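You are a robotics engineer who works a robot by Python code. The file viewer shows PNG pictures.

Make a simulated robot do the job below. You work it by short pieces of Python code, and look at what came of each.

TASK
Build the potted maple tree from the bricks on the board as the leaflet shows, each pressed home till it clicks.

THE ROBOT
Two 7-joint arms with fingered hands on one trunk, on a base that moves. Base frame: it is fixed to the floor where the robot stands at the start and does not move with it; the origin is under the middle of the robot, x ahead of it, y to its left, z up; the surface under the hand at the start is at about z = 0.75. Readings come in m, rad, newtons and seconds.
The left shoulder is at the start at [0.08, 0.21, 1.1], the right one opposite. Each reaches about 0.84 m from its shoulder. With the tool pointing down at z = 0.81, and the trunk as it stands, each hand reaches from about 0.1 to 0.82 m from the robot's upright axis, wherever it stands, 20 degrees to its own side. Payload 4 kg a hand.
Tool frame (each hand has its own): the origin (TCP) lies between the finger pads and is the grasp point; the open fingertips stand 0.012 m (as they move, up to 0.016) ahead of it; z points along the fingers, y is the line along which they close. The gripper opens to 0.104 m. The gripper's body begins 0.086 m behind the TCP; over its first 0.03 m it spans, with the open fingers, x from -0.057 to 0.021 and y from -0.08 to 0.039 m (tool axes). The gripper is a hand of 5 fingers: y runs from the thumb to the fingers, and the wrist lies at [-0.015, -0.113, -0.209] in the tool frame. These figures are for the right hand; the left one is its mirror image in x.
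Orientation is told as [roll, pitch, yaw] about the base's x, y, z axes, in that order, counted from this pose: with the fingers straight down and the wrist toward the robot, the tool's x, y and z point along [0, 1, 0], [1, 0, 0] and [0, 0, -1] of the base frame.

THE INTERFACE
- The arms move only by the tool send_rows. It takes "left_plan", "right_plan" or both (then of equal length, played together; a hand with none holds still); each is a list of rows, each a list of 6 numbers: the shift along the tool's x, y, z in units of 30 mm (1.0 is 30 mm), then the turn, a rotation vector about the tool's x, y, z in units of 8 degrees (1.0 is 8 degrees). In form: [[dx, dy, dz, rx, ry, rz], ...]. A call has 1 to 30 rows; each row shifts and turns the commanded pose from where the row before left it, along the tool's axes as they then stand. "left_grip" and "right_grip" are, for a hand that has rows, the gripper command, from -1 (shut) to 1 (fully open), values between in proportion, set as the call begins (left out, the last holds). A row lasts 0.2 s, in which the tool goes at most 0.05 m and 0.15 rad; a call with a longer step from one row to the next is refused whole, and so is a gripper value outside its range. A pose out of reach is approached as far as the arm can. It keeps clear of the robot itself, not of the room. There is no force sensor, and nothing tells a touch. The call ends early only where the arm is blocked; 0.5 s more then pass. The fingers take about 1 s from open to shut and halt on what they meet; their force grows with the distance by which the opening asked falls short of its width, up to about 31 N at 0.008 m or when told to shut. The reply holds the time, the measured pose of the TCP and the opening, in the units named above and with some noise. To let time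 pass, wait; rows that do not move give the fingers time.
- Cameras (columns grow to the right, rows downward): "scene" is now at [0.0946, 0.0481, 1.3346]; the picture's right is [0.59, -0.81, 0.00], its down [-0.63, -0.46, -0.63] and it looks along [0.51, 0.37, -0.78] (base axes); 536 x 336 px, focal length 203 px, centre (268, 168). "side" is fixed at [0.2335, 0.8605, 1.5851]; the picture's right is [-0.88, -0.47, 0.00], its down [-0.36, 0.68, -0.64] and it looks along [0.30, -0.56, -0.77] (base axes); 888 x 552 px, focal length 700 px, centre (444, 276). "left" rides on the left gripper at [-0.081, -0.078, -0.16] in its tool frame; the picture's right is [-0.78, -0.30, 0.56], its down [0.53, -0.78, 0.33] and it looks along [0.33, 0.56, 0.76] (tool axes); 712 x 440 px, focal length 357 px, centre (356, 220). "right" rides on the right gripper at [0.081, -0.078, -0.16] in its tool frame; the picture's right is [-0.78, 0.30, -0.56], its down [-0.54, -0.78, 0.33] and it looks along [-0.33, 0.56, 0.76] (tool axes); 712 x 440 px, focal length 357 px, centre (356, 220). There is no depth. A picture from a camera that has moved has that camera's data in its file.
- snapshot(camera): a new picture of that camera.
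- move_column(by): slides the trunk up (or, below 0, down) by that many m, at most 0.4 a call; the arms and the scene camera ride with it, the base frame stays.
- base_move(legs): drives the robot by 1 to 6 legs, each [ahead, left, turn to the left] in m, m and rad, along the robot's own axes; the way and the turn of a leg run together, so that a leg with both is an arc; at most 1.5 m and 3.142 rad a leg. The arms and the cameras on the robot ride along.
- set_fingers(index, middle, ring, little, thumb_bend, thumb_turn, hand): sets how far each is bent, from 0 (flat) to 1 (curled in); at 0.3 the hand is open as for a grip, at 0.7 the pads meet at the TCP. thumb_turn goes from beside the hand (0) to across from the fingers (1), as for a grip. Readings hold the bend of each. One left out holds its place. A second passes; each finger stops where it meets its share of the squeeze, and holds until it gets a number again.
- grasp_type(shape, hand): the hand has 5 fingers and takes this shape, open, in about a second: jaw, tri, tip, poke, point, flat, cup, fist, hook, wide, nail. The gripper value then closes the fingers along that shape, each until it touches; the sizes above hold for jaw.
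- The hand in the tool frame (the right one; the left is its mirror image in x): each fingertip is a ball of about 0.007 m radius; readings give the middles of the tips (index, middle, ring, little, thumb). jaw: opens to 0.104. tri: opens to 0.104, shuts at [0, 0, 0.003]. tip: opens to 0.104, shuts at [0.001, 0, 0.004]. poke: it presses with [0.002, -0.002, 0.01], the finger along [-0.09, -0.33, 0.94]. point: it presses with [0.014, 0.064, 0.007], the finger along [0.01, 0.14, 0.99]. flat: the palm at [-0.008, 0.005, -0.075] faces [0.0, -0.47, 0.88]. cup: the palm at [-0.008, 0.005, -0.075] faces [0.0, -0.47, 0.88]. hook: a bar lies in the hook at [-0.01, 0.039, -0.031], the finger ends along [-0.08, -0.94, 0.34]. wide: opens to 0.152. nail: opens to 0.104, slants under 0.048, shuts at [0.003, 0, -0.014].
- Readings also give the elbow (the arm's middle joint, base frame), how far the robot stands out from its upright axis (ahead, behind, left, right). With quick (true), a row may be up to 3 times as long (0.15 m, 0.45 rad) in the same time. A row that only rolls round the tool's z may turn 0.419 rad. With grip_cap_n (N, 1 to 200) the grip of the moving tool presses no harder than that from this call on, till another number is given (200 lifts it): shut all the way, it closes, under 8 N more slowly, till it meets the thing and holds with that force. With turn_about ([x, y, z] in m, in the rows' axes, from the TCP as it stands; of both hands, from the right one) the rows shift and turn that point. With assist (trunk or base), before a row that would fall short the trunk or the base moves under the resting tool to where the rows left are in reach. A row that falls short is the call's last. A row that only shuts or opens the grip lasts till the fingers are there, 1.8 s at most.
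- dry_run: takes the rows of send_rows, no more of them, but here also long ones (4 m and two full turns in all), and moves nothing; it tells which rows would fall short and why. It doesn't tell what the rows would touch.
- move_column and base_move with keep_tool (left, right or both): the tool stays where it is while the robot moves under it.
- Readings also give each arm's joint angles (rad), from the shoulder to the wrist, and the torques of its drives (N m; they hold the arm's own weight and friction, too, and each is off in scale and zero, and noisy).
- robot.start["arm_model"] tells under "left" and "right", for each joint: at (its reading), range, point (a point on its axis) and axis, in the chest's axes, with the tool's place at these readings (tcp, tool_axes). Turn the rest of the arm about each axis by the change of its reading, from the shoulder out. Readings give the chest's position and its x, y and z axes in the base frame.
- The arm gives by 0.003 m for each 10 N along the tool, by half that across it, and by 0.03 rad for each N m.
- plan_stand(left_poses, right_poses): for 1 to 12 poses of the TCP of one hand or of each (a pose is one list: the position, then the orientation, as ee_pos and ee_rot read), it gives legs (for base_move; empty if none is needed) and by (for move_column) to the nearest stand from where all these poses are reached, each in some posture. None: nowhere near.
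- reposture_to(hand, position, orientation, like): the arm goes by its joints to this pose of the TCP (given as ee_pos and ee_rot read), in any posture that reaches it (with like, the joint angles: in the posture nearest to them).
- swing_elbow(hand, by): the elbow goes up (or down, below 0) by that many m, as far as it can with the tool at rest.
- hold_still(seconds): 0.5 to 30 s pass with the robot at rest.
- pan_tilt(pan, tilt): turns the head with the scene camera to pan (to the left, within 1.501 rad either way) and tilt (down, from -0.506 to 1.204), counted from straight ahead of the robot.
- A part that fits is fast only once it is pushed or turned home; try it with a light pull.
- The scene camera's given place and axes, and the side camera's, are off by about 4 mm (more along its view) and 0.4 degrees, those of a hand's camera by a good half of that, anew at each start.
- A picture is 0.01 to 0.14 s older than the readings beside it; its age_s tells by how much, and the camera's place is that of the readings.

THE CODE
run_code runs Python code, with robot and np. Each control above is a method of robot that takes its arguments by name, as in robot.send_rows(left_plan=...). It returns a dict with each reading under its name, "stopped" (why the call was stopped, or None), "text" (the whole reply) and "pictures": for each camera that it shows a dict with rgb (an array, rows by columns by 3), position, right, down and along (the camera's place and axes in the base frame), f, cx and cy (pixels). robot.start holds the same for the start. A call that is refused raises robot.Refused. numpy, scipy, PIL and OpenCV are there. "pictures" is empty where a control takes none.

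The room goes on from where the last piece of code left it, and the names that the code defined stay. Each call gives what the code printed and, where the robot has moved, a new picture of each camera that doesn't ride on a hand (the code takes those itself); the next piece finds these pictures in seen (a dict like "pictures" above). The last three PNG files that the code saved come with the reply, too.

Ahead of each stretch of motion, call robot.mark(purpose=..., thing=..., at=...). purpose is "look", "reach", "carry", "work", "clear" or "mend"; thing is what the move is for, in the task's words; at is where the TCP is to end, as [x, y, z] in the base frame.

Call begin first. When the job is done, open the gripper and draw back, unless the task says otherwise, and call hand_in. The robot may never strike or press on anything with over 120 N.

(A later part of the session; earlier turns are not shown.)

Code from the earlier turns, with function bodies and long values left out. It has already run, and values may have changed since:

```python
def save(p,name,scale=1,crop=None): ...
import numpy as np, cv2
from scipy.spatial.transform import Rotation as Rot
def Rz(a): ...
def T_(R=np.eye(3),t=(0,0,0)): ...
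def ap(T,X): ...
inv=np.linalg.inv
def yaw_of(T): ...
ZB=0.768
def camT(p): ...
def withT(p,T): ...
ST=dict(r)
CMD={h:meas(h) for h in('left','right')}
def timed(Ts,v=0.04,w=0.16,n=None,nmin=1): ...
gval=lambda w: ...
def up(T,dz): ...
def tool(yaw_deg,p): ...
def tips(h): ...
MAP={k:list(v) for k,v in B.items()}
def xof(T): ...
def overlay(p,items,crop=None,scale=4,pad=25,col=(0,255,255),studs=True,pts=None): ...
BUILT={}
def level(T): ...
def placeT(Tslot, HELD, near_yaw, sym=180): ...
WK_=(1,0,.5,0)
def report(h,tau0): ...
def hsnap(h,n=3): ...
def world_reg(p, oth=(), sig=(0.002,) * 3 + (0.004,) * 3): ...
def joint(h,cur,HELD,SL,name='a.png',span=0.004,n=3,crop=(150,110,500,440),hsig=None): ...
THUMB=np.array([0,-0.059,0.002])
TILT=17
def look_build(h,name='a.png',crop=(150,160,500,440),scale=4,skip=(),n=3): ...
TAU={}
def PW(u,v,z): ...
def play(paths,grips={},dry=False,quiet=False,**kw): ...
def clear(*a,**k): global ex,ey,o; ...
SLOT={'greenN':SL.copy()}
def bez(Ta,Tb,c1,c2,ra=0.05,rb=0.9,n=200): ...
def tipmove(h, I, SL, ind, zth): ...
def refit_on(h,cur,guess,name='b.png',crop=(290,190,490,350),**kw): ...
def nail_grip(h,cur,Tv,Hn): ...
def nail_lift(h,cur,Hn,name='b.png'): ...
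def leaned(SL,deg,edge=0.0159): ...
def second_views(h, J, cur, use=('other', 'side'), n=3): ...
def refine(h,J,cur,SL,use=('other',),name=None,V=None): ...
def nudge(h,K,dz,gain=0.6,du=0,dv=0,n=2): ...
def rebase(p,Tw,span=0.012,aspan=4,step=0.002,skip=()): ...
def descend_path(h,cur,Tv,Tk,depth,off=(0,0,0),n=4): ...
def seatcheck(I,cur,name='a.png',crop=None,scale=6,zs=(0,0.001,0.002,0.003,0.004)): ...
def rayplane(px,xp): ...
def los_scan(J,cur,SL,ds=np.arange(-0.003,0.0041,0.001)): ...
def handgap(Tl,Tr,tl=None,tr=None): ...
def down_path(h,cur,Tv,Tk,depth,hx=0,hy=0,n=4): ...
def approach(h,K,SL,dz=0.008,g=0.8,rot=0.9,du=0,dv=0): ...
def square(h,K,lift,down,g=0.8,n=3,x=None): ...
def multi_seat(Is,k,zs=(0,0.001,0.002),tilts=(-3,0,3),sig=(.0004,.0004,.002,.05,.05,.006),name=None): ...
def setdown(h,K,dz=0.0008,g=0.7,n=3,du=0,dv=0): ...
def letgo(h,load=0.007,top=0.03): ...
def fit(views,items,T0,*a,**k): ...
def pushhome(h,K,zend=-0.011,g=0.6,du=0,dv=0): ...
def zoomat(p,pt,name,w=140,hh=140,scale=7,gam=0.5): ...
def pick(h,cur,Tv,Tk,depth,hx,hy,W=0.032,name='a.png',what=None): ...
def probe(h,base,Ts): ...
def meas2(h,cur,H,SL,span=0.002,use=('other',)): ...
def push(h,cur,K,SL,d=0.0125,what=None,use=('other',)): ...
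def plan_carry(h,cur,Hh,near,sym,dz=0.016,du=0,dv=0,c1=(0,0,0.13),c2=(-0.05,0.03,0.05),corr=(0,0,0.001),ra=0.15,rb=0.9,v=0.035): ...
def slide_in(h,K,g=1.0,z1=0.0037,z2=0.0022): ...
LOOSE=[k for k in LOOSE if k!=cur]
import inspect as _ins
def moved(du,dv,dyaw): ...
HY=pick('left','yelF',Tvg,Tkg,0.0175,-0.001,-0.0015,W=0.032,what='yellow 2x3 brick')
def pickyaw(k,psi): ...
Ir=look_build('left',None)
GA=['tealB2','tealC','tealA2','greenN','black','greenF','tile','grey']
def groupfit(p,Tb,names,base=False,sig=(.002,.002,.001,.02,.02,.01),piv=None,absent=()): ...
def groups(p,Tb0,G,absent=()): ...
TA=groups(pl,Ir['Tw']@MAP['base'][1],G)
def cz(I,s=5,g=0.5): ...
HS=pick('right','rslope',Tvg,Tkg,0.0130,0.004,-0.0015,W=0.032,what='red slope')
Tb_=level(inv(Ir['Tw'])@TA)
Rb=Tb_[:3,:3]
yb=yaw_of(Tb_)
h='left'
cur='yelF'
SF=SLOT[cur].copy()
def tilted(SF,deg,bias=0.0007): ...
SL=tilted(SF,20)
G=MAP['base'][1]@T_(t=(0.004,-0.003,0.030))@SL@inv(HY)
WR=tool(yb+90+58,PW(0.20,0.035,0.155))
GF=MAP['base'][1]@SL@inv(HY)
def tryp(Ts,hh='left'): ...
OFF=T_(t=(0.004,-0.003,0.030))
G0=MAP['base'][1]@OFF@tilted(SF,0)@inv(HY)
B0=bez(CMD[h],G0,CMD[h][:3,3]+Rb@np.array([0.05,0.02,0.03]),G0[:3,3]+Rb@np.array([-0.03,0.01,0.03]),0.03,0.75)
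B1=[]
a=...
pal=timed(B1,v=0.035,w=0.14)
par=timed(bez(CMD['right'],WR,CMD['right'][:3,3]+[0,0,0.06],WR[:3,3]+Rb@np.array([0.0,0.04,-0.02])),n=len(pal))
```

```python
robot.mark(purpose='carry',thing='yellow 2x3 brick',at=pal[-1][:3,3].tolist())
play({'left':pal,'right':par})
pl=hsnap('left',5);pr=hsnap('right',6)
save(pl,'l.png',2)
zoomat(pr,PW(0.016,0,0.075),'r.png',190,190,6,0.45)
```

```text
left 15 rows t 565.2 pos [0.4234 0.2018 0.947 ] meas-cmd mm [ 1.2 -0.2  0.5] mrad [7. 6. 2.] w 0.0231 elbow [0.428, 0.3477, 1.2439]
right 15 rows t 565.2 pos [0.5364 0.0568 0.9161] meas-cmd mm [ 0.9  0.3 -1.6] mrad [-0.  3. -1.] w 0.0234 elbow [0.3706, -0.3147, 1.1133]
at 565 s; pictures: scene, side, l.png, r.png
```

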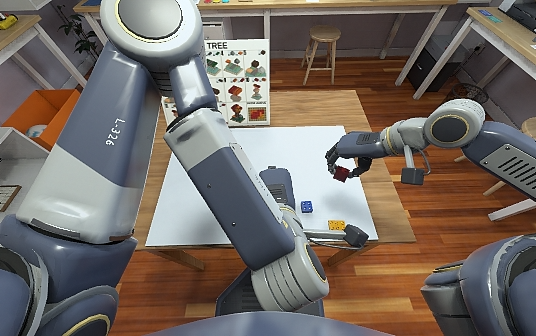

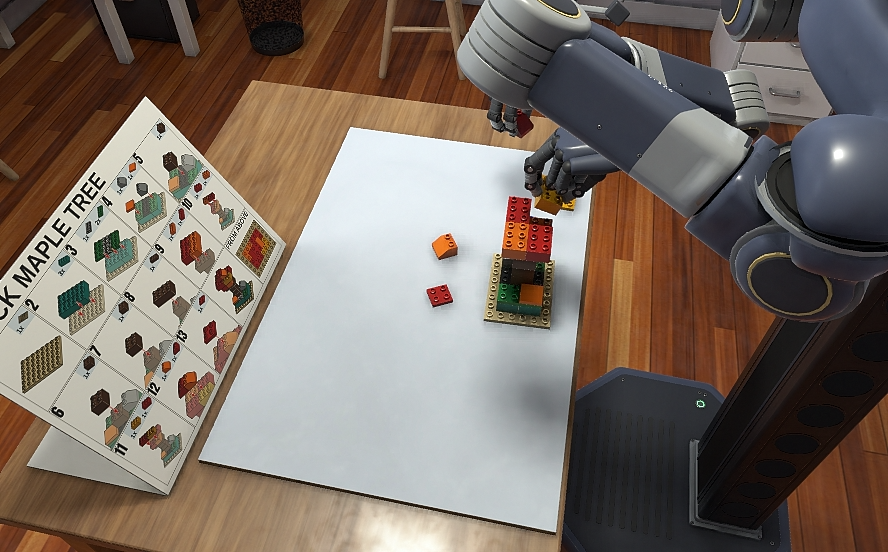

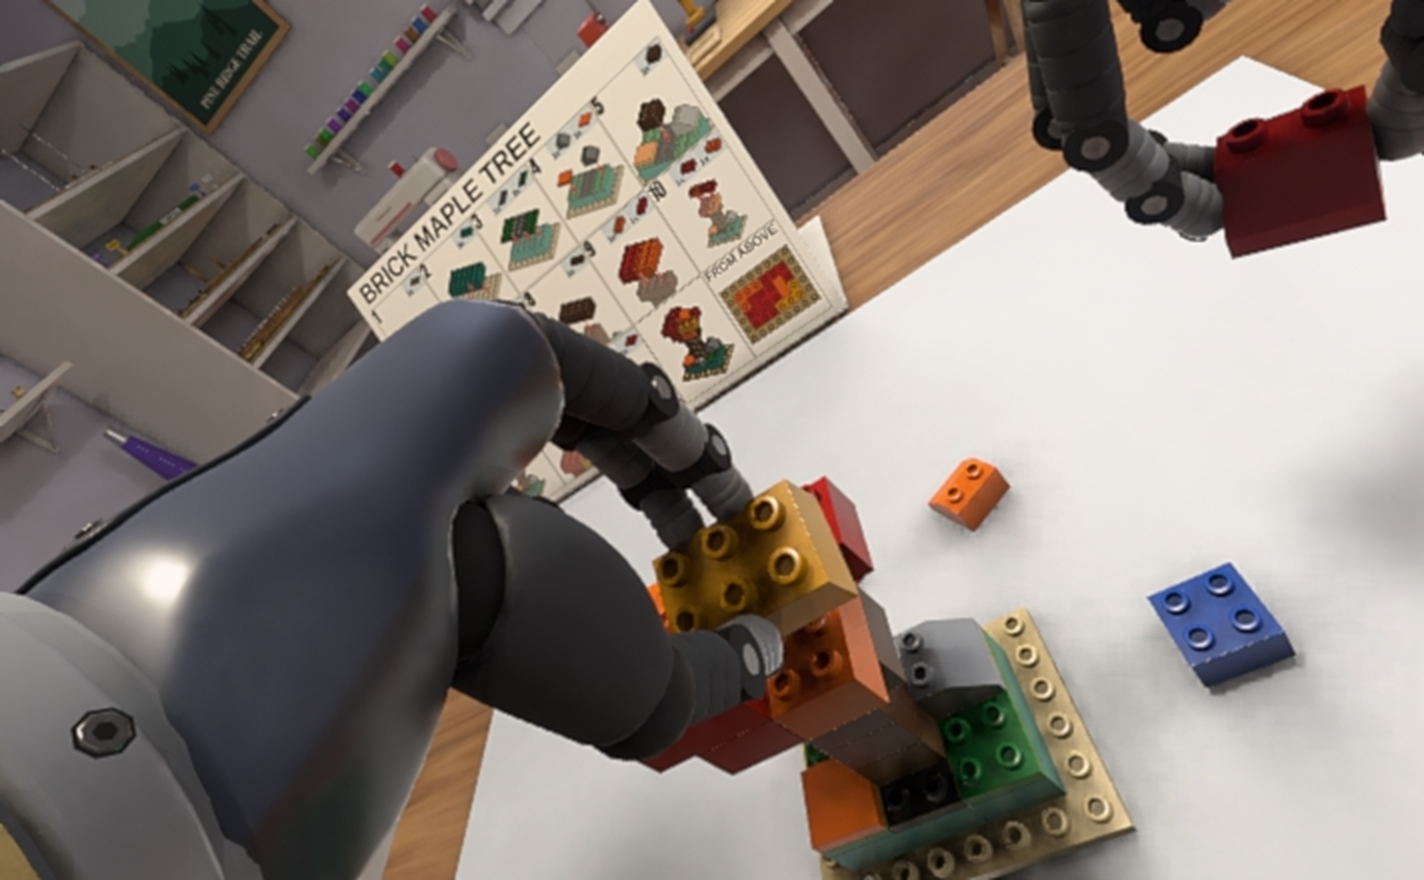

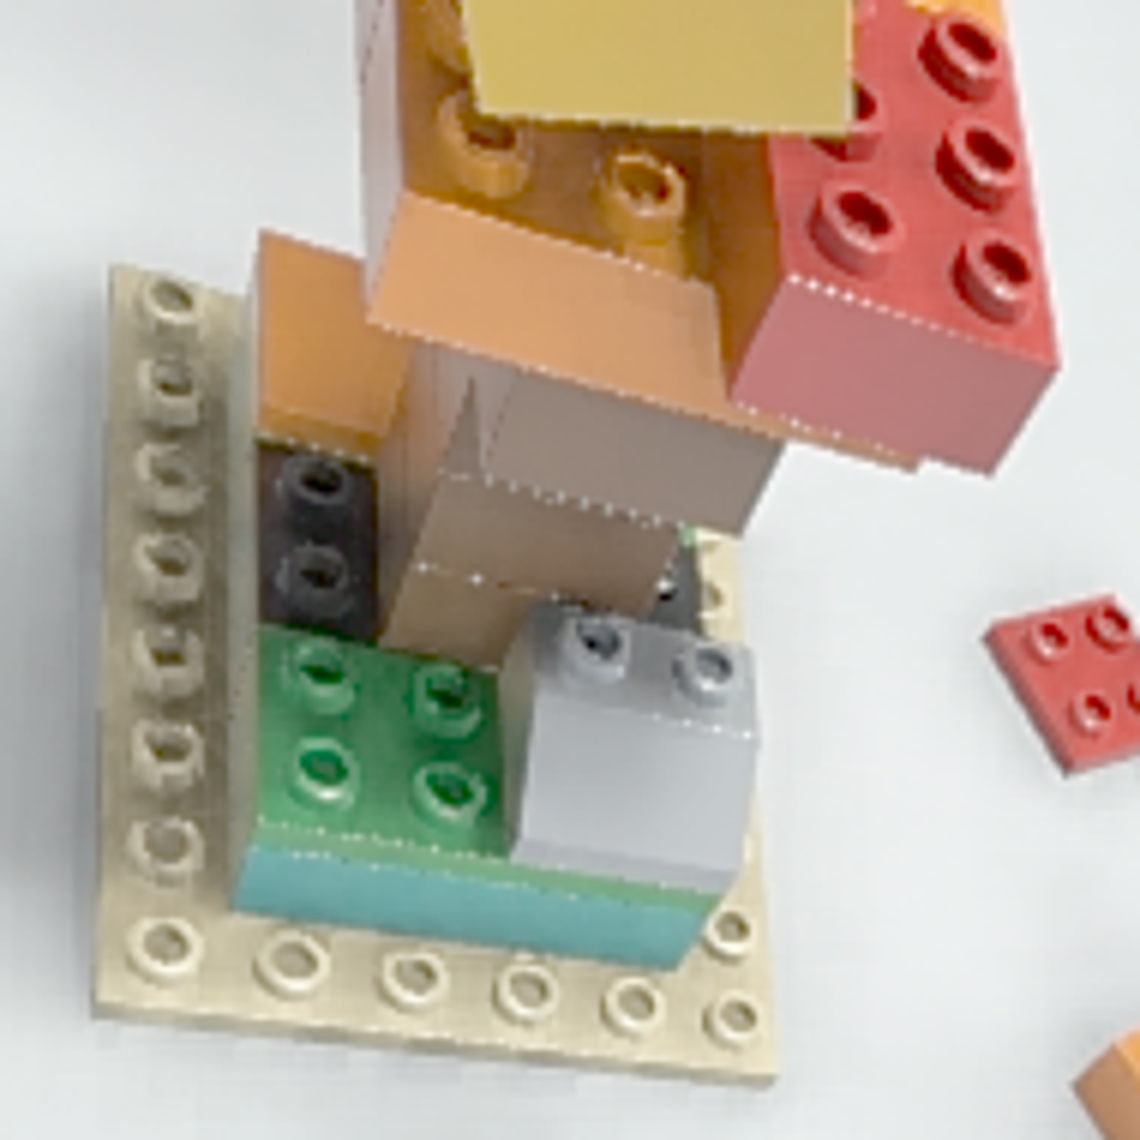

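```python
pl=hsnap('left',10);pr=hsnap('right',10)
zoomat(pl,PW(0.016,-0.016,0.075),'l.png',130,130,9,0.45)
def basefit(p,extra=()):
    Tw,inf=world_reg(p)
    items=[(MAP['base'][0],np.eye(4))]+[(MAP[k][0],BUILT[k]) for k in GA]
    T0=Tw@MAP['base'][1]
    oth=[(MAP[k][0],T0@T) for k,T in BUILT.items() if k not in GA]+list(extra)
    T,i=fit([p],items,T0,(.003,.003,.001,.004,.004,.03),(6,4,3,2,1.5,1.2),others=oth,wk=WK_);print('A',i['good'],i['n'],round(i['rms'],2))
    return Tw,T
heldw=[(MAP['yelF'][0],pl['tool']@HY)]
Twl,TAl=basefit(pl,heldw);Twr,TAr=basefit(pr,heldw)
prr=withT(pr,TAl@inv(TAr)@camT(pr))
for g in [['brownN'],['brownR','brownF'],['brown24'],['or24','red23N'],['red24','red23R','or23'],['or24','red23N','red24','red23R','or23','brown24']]:
    c=np.mean([BUILT[k][:3,3] for k in g],axis=0)+[0,0,0.01]
    items=[(MAP[k][0],T_(t=-c)@BUILT[k]) for k in g]
    oth=[(MAP['base'][0],TAl)]+[(MAP[k][0],TAl@T) for k,T in BUILT.items() if k not in g]+heldw
    T,i=fit([pl,prr],items,TAl@T_(t=c),(.002,.002,.001,.03,.03,.01),(4,3,2,1.5,1.2),others=oth,wk=WK_);D=inv(TAl@T_(t=c))@T
    print(g,'z',round(c[2]*1000),'shift',np.round(D[:3,3]*1000,2),'rot',np.round(np.degrees(Rot.from_matrix(D[:3,:3]).as_rotvec()),2),i['good'],i['n'],round(i['rms'],2),np.round(i['sd']*1000,1))
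```

```text
A 627 1009 0.29
A 805 1174 0.3
['brownN'] z 42 shift [ 0.15 -0.09 -0.07] rot [-0.01 -0.17 -0.13] 75 87 0.26 [ 0.4  0.3  0.7 22.9 20.4  8.1]
['brownR', 'brownF'] z 71 shift [ 0.08 -0.1  -0.25] rot [ 0.43 -0.55 -0.05] 64 126 0.32 [ 0.6  0.3  0.7 15.2 25.7  8.9]
['brown24'] z 100 shift [-1.07 -0.11  0.3 ] rot [ 0.5  -0.39  0.22] 62 68 0.29 [ 0.3  0.3  0.6 22.  22.6  7.7]
['or24', 'red23N'] z 128 shift [-1.86  0.15  0.33] rot [-0.12 -1.52  0.16] 344 470 0.3 [0.1 0.1 0.2 4.9 4.8 3.6]
['red24', 'red23R', 'or23'] z 132 shift [-0.88 -0.26  0.37] rot [ 0.16 -0.62  0.21] 62 89 0.27 [ 0.5  0.3  0.6 14.2 17.2  7.8]
['or24', 'red23N', 'red24', 'red23R', 'or23', 'brown24'] z 125 shift [-1.69  0.11  0.06] rot [-0.08 -1.3   0.03] 482 657 0.32 [0.1 0.1 0.2 3.6 3.2 2.5]
at 565 s; pictures: l.png
```

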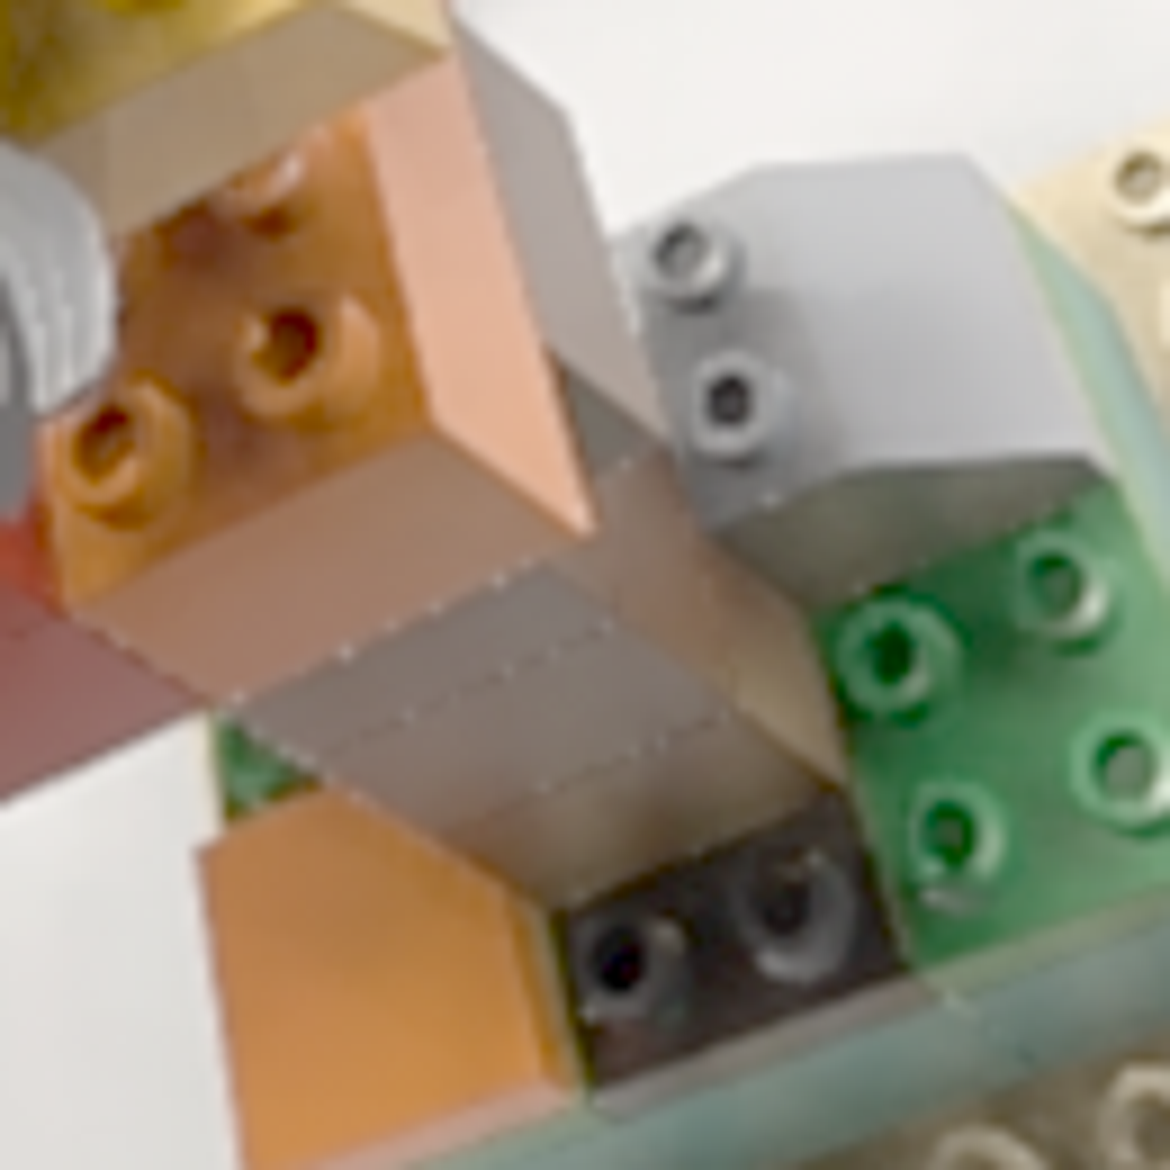

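```python
CROWN=['or24','red23N','red24','red23R','or23','brown24']
CRT=T_(t=c)@D@T_(t=-c)
for k in CROWN: BUILT[k]=CRT@SLOT[k]
SL=CRT@tilted(SF,20)
K=meas2(h,cur,HY,SL,span=0.004)
save(overlay(K['p'],[(MAP[k][0],K['Tb']@BUILT[k]) for k in CROWN]+[(MAP[cur][0],K['Th'])],(300,210,480,410),5),'a.png')
```

```text
world [-1.19 -0.44 -0.66  0.29  1.17  0.13] 263 339 0.21 sd [0.51 0.53 0.8  3.19 3.08 1.53]
  build [ 0.74  0.05  0.06 -2.46 -2.79  0.98] 893 1404 0.29 sd [0.1  0.15 0.28 1.28 0.95 1.54]
  held [ 0.22 -0.77  0.85  8.09 16.36 22.82] 132 196 0.23 sd [ 0.3   0.38  0.71 12.02  9.6   6.36]
  in tool [-2.6 -1.6 17. ] [0.46 0.94 1.31]
held vs seat (u,v,z mm; deg): [ 5.95 -2.06 29.52] [0.5  2.25 1.49]
   other [0.1 0.5 0.1 1.6 0.2 0.5] 1308 build [ 0.   0.   0.   0.1 -0.   0.8] 1073 1532
   [(-3, 131), (-2, 146), (-1, 145), (0, 155), (1, 151), (2, 150), (3, 150), (4, 146)]
  multi 155 222 sd [ 0.16  0.19  0.32 10.8   9.79  6.35] in tool [-2.4 -1.3 17.7]
held vs seat (u,v,z mm; deg): [ 5.7 -1.5 29. ] [0.57 2.35 1.49]
  =>  [ 5.78 -1.69 29.17] [0.55 2.32 1.49] meas-cmd [ 1.2 -0.2  0.5]
at 565 s; pictures: a.png
```

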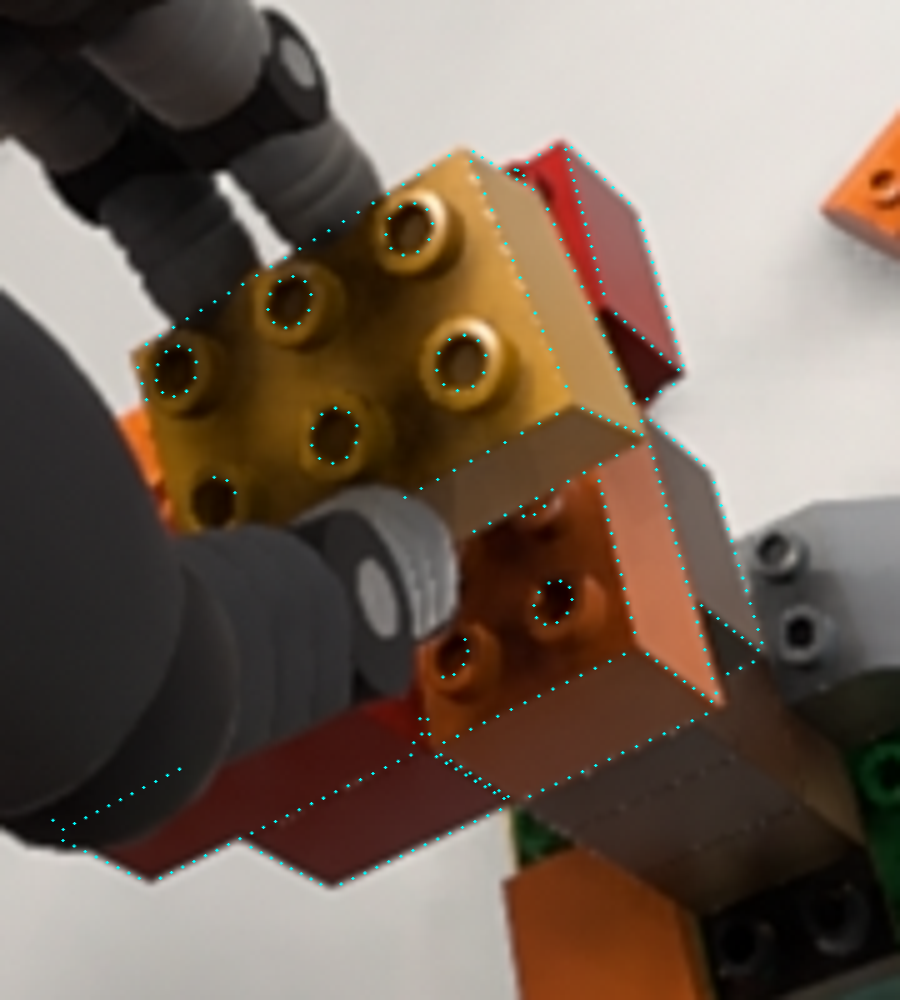

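```python
pa=approach(h,K,SL,dz=0.0045,g=0.85,rot=0.85,du=0.002,dv=-0.0012)
robot.mark(purpose='carry',thing='yellow 2x3 brick',at=pa[-1][:3,3].tolist())
play({h:pa}); TAU[h]=ST[h+'_joint torques']
K=meas2(h,cur,K['H'],SL)
zoomat(K['p'],(K['Tb']@SL)[:3,3]+[0,0,0.01],'a.png',170,150,6)
zoomat(K['V'][0],(K['Tb']@SL)[:3,3]+[0,0,0.0],'b.png',170,150,6)
```

```text
left 3 rows t 566.1 pos [0.4232 0.2061 0.922 ] meas-cmd mm [1.9 0.5 0.1] mrad [ 7. -0. -1.] w 0.0231 elbow [0.4336, 0.3481, 1.2237]
  world [-0.96  0.04 -1.22 -0.19  1.01  0.18] 271 347 0.24 sd [0.47 0.49 0.77 3.22 3.05 1.64]
  build [ 0.74 -0.06  0.2  -1.83 -2.24  1.55] 826 1382 0.29 sd [0.09 0.14 0.23 1.65 0.95 1.61]
  held [ 0.08 -0.18  0.57  0.23  8.03  0.56] 130 196 0.29 sd [ 0.29  0.39  0.73 12.65 10.09  6.67]
  in tool [-2.4 -1.4 17.1] [0.01 0.46 0.03]
held vs seat (u,v,z mm; deg): [ 1.62 -1.99  5.92] [0.34 0.73 0.27]
   other [ 0.3  0.8 -0.3  1.3  0.1  0.8] 1248 build [ 0.   0.   0.   0.1 -0.1  0.8] 1018 1466
   [(-3, 154), (-2, 159), (-1, 183), (0, 185), (1, 183), (2, 180), (3, 178), (4, 128)]
  multi 185 264 sd [ 0.13  0.17  0.27 10.11  8.48  6.38] in tool [-2.3 -1.3 17.4]
held vs seat (u,v,z mm; deg): [ 1.52 -1.7   5.68] [0.32 0.69 0.23]
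  =>  [ 1.56 -1.8   5.76] [0.33 0.7  0.24] meas-cmd [1.9 0.5 0.1]
at 566 s; pictures: scene, side, a.png, b.png
```

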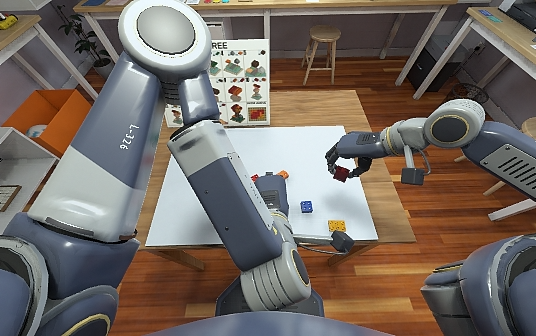

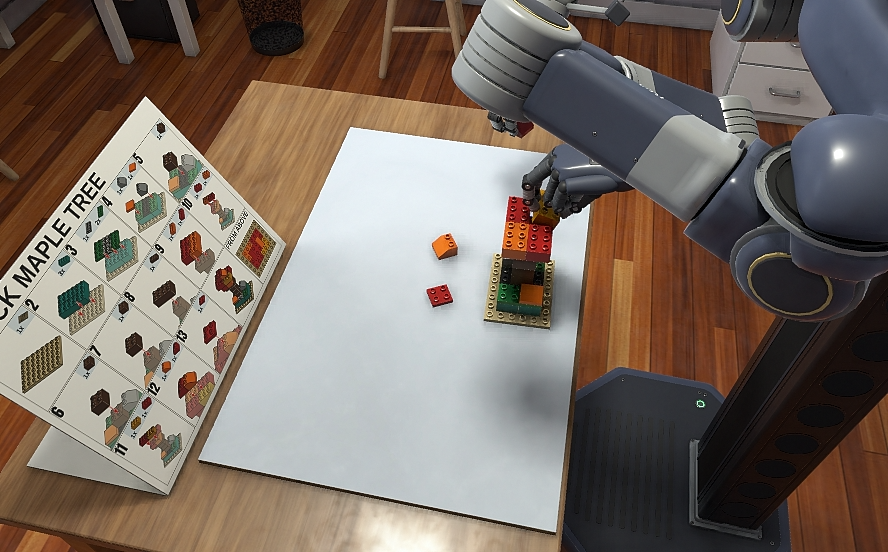

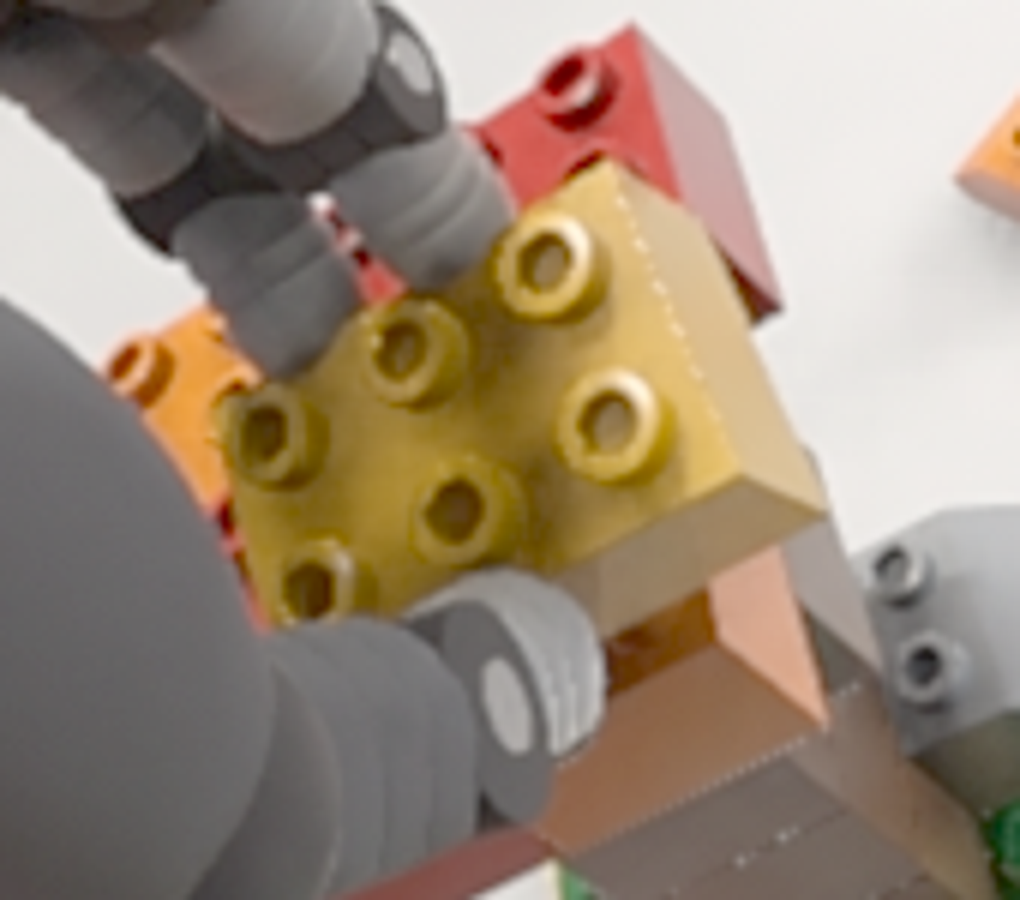

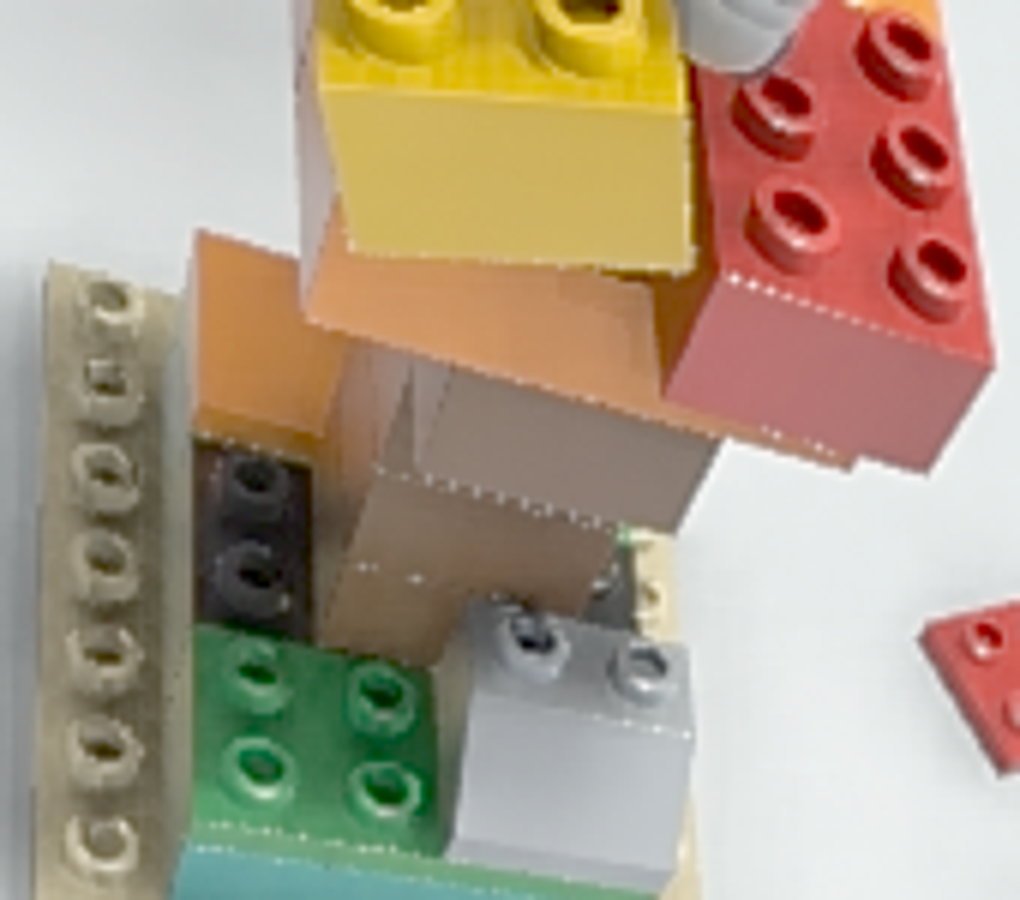

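```python
pa=setdown(h,K,dz=0.0002,g=1.0,n=3,du=-0.0002,dv=0.0)
robot.mark(purpose='carry',thing='yellow 2x3 brick',at=pa[-1][:3,3].tolist())
play({h:pa})
K=meas2(h,cur,K['H'],SL);report(h,TAU[h])
zoomat(K['p'],(K['Tb']@SL)[:3,3]+[0,0,0.01],'a.png',170,150,6)
zoomat(K['V'][0],(K['Tb']@SL)[:3,3]+[0,0,0.0],'b.png',170,150,6)
```

```text
left 3 rows t 567.1 pos [0.4239 0.2078 0.9168] meas-cmd mm [ 1.5 -0.1  0.4] mrad [7. 0. 3.] w 0.0231 elbow [0.4343, 0.3476, 1.2221]
  world [-1.11 -0.64 -2.07 -0.73  1.34 -0.85] 261 347 0.22 sd [0.45 0.47 0.76 3.23 3.04 1.65]
  build [ 0.79 -0.07  0.05 -1.28 -4.31  0.97] 849 1392 0.3 sd [0.09 0.13 0.22 1.63 0.95 1.59]
  held [ 0.26 -0.22  0.44  1.21 -4.11 -1.9 ] 126 196 0.31 sd [ 0.3   0.41  0.77 12.83 10.62  6.98]
  in tool [-2.6 -1.5 17. ] [ 0.07 -0.24 -0.11]
held vs seat (u,v,z mm; deg): [ 0.07 -1.14  0.57] [0.33 0.5  0.1 ]
   other [ 0.4  0.7 -0.1  2.3  1.2  0.9] 1213 build [ 0.  -0.   0.   0.1 -0.1  0.8] 983 1451
   [(-3, 147), (-2, 180), (-1, 189), (0, 191), (1, 193), (2, 193), (3, 193), (4, 137)]
  multi 193 280 sd [ 0.14  0.17  0.27 10.04  8.86  6.58] in tool [-2.5 -1.2 17.3]
held vs seat (u,v,z mm; deg): [-0.03 -0.82  0.3 ] [ 0.32  0.34 -0.03]
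  =>  [ 0.01 -0.92  0.39] [0.32 0.4  0.01] meas-cmd [ 1.5 -0.1  0.4]
 w 0.0231 tips [[-7.2, 18.4, 4.9], [9.4, 19.2, 2.7], [0.2, -22.8, 3.5]] F tool [-0.  -0.7 -1. ]
at 567 s; pictures: scene, side, a.png, b.png
```

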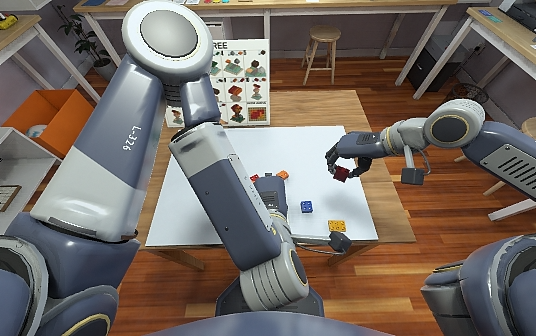

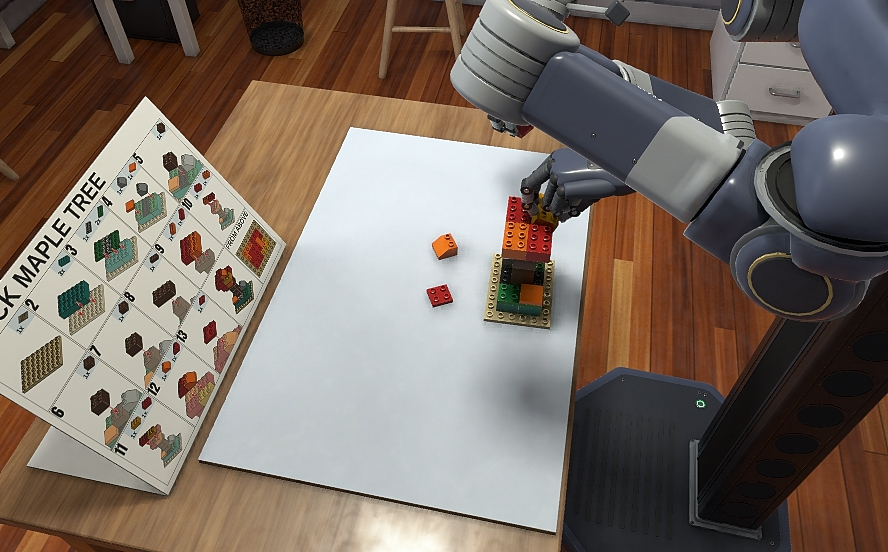

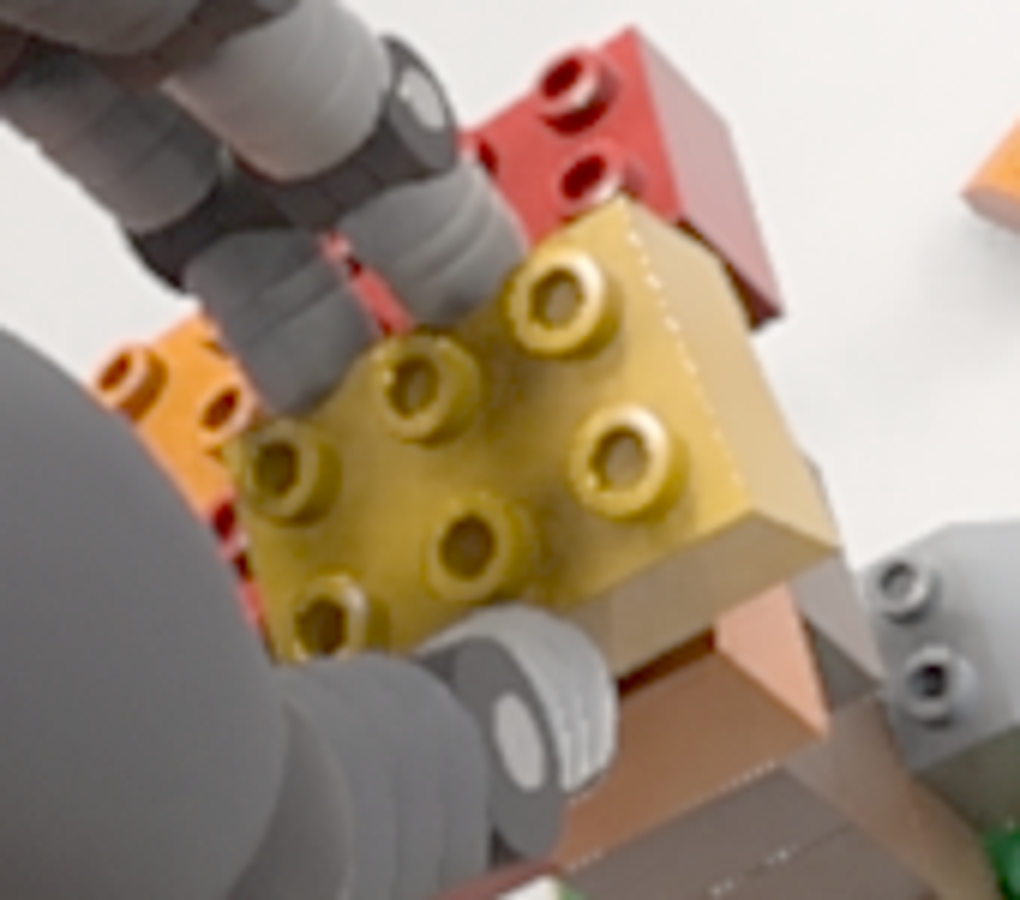

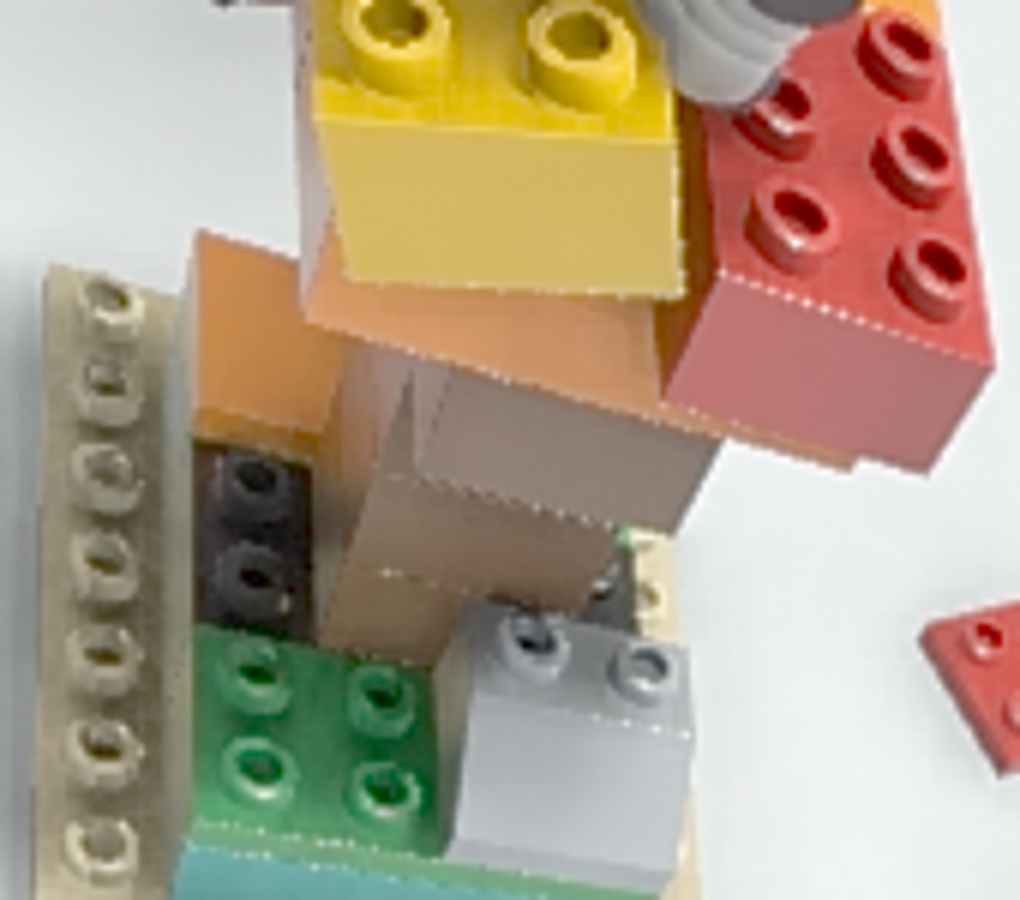

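```python
pa=nudge(h,K,-0.0008,gain=1.0,du=-0.0001,dv=-0.0001,n=2)
robot.mark(purpose='carry',thing='yellow 2x3 brick',at=pa[-1][:3,3].tolist())
play({h:pa})
K=meas2(h,cur,K['H'],SL);report(h,TAU[h])
print(ST['left_bend'])
```

```text
left 2 rows t 567.8 pos [0.4231 0.2091 0.9161] meas-cmd mm [-0.1  0.8  0.9] mrad [ 7. -0.  3.] w 0.0231 elbow [0.4352, 0.3449, 1.2226]
  world [-0.76 -0.46 -1.73 -0.65  1.41 -1.14] 258 347 0.22 sd [0.45 0.47 0.75 3.22 3.03 1.64]
  build [ 0.76 -0.16  0.49 -2.4  -3.6   0.07] 840 1385 0.29 sd [0.09 0.13 0.22 1.62 0.93 1.57]
  held [ 0.15 -0.27  0.34 -4.79 -3.86  1.63] 123 196 0.28 sd [ 0.3   0.4   0.77 12.65 10.48  6.94]
  in tool [-2.7 -1.6 17. ] [-0.27 -0.22  0.09]
held vs seat (u,v,z mm; deg): [ 0.08 -0.41 -0.39] [ 0.04  0.17 -0.02]
   other [ 0.2  0.8 -0.5  1.3 -1.1  1.7] 1246 build [ 0.  -0.   0.   0.1 -0.1  1.1] 1017 1449
   [(-3, 161), (-2, 182), (-1, 195), (0, 195), (1, 196), (2, 193), (3, 188), (4, 134)]
  multi 196 285 sd [0.14 0.17 0.27 9.68 8.97 6.67] in tool [-2.6 -1.4 17.3]
held vs seat (u,v,z mm; deg): [-0.02 -0.1  -0.66] [ 0.05  0.01 -0.13]
  =>  [ 0.01 -0.2  -0.57] [ 0.05  0.06 -0.09] meas-cmd [-0.1  0.8  0.9]
 w 0.0231 tips [[-7.2, 18.4, 4.9], [9.4, 19.2, 2.7], [0.2, -22.8, 3.5]] F tool [-0.9 -0.2 -0.9]
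[0.61, 0.61, 1.0, 1.0, 0.59, 1.0]
at 568 s; pictures: scene, side
```

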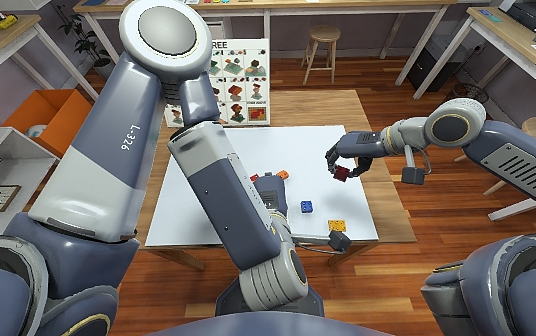

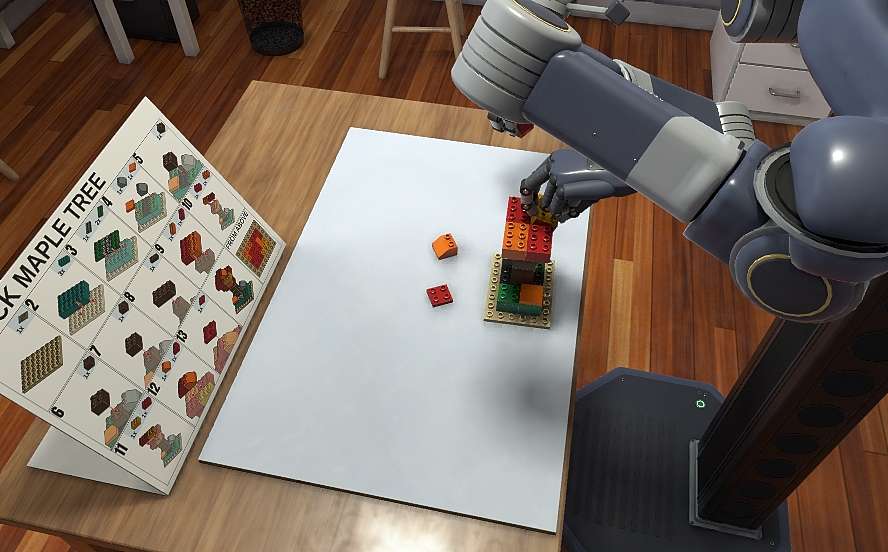

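```python
robot.mark(purpose='carry',thing='yellow 2x3 brick',at=CMD[h][:3,3].tolist())
play({h:[CMD[h].copy()]},{h:gval(0.056)})
BUILT['yelF']=CRT@SF
Il=look_build('left',None,skip=('yelF',));Ir=look_build('right',None,skip=('yelF',))
zoomat(Il['p'],(Il['Tb']@SF)[:3,3]+[0,0,0.01],'a.png',170,150,6)
zoomat(Ir['p'],(Ir['Tb']@SF)[:3,3]+[0,0,0.0],'b.png',170,150,6)
Ty=multi_seat([Il,Ir],'yelF',zs=(0.003,0.0045),tilts=(-2,2),sig=(.002,.002,.002,.05,.05,.03))
```

```text
left 1 rows t 569.5 pos [0.4229 0.2092 0.9156] meas-cmd mm [-0.3  0.9  0.4] mrad [7. 0. 3.] w 0.0556 elbow [0.4291, 0.346, 1.2237]
  world [-0.8 -0.4 -1.6 -0.8  1.5 -1.3] 266 build [ 0.7 -0.1  0.5 -2.3 -3.1  0.9] 872 1467
  world [ 0.4  0.9 -0.3  0.8  1.   0.1] 538 build [ 0.9 -0.1  0.3  1.  -2.8  2.9] 1113 1623
   yelF (131, [-0.24, -0.74, 4.77], [1.7, -0.2, 0.1]) of 361
   yelF (120, [0.04, -0.88, 4.9], [2.1, 1.5, 1.3]) of 361
   yelF (118, [0.26, -0.6, 3.42], [2.6, -2.9, 1.0]) of 361
at 569 s; pictures: scene, side, a.png, b.png
```

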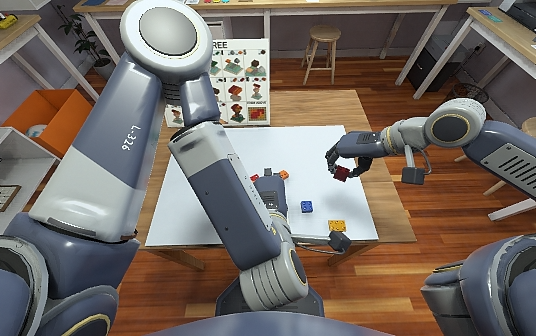

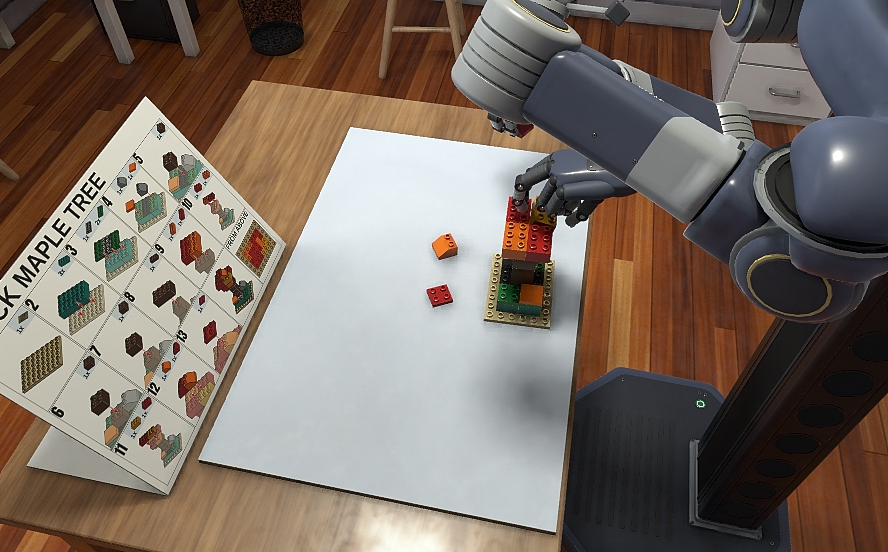

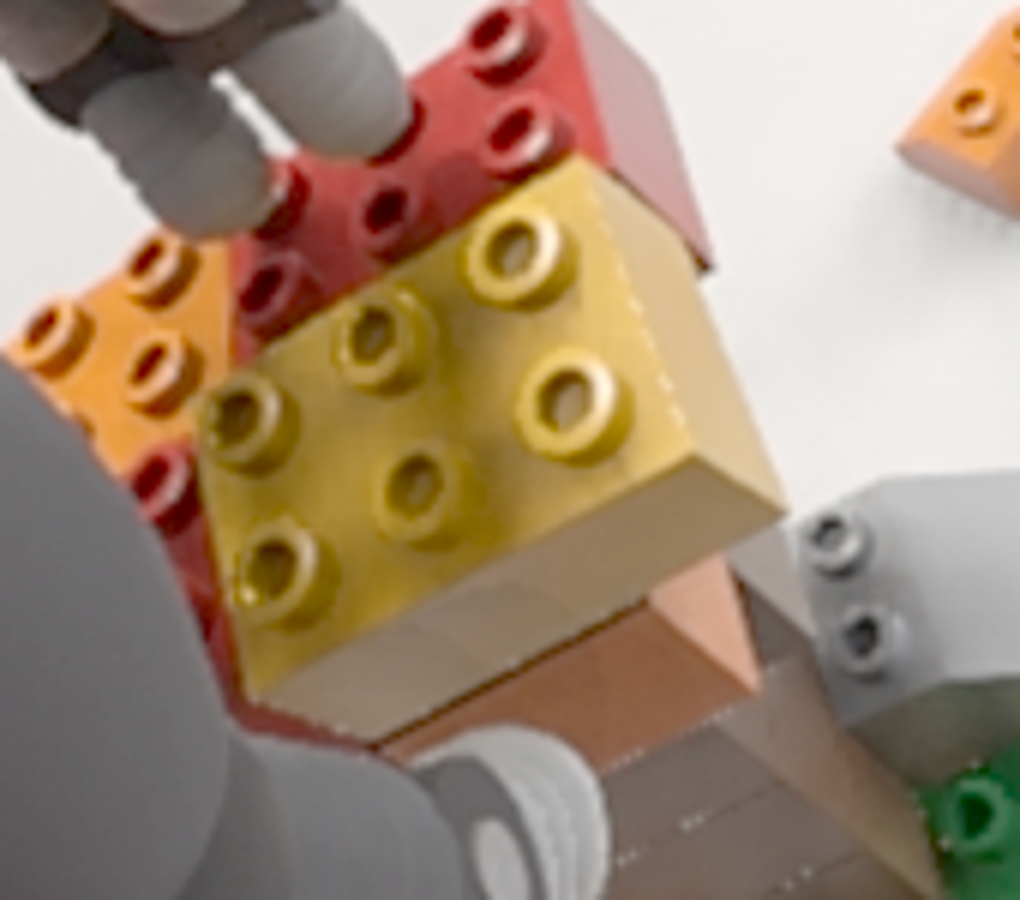

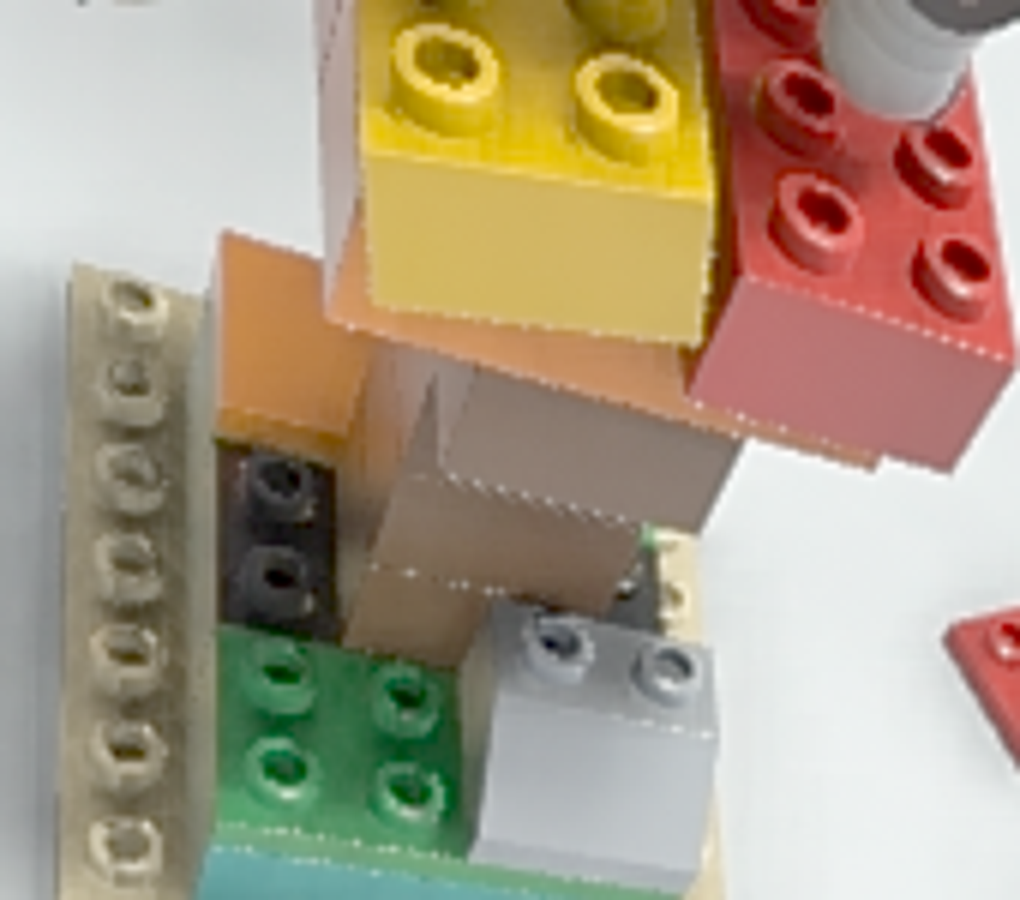

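```python
def freefit(Is,k,S,starts,sig=(.002,.002,.002,.06,.05,.03),show=3):
    V=[Is[0]['p']]+[withT(I_['p'],Is[0]['Tb']@inv(I_['Tb'])@camT(I_['p'])) for I_ in Is[1:]]
    Tb=Is[0]['Tb'];oth=[(MAP['base'][0],Tb)]+[(MAP[j][0],Tb@T) for j,T in BUILT.items() if j!=k];res=[]
    for T in starts:
        Th,i=fit(V,[(MAP[k][0],np.eye(4))],Tb@T,sig,(3,2,1.5,1.2,1.2),others=oth,wk=WK_)
        x=xof(inv(Tb@T_(t=S[:3,3]))@Th@T_(S[:3,:3].T));res.append((int(i['good']),np.round(x[:3]*1000,2).tolist(),np.round(np.degrees(x[3:]),1).tolist(),Th,i['n']))
    res.sort(key=lambda a:-a[0])
    for a in res[:show]:print('  ',k,a[:3],'of',a[4])
    return res[0][3],V
SY=CRT@SF
Ty,V=freefit([Il,Ir],'yelF',SY,[CRT@up(tilted(SF,d,0),dz) for d in (0,4,8,12) for dz in (-0.001,0)])
cs=np.array([[x,y,0] for x in (-.0239,.0239) for y in (-.0159,.0159)])
print(np.round(ap(inv(Il['Tb']@CRT)@Ty,cs)*1000-[0,0,128],1))
save(overlay(V[0],[(MAP['yelF'][0],Ty)],(300,210,470,380),6),'a.png')
print(np.round(ap(inv(Il['Tb']@CRT)@Il['p']['tool'],Il['p']['tips'])*1000-[0,0,128],1))
```

```text
yelF (240, [0.11, -0.34, 4.46], [13.1, 0.4, 0.8]) of 359
   yelF (240, [0.12, -0.33, 4.5], [13.2, 0.5, 0.8]) of 359
   yelF (207, [0.17, -0.34, 4.53], [13.1, 0.1, 0.8]) of 356
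[[  0.4 -32.1   1. ]
 [  0.2  -1.1   8.2]
 [ 48.2 -31.6   0.7]
 [ 48.   -0.6   7.9]]
[[ 29.4  11.9  31.9]
 [ 12.3  12.9  31.9]
 [ -4.  -47.5  75.5]
 [-16.  -50.9  80.3]
 [ 21.3 -54.    8.8]]
at 569 s; pictures: a.png
```

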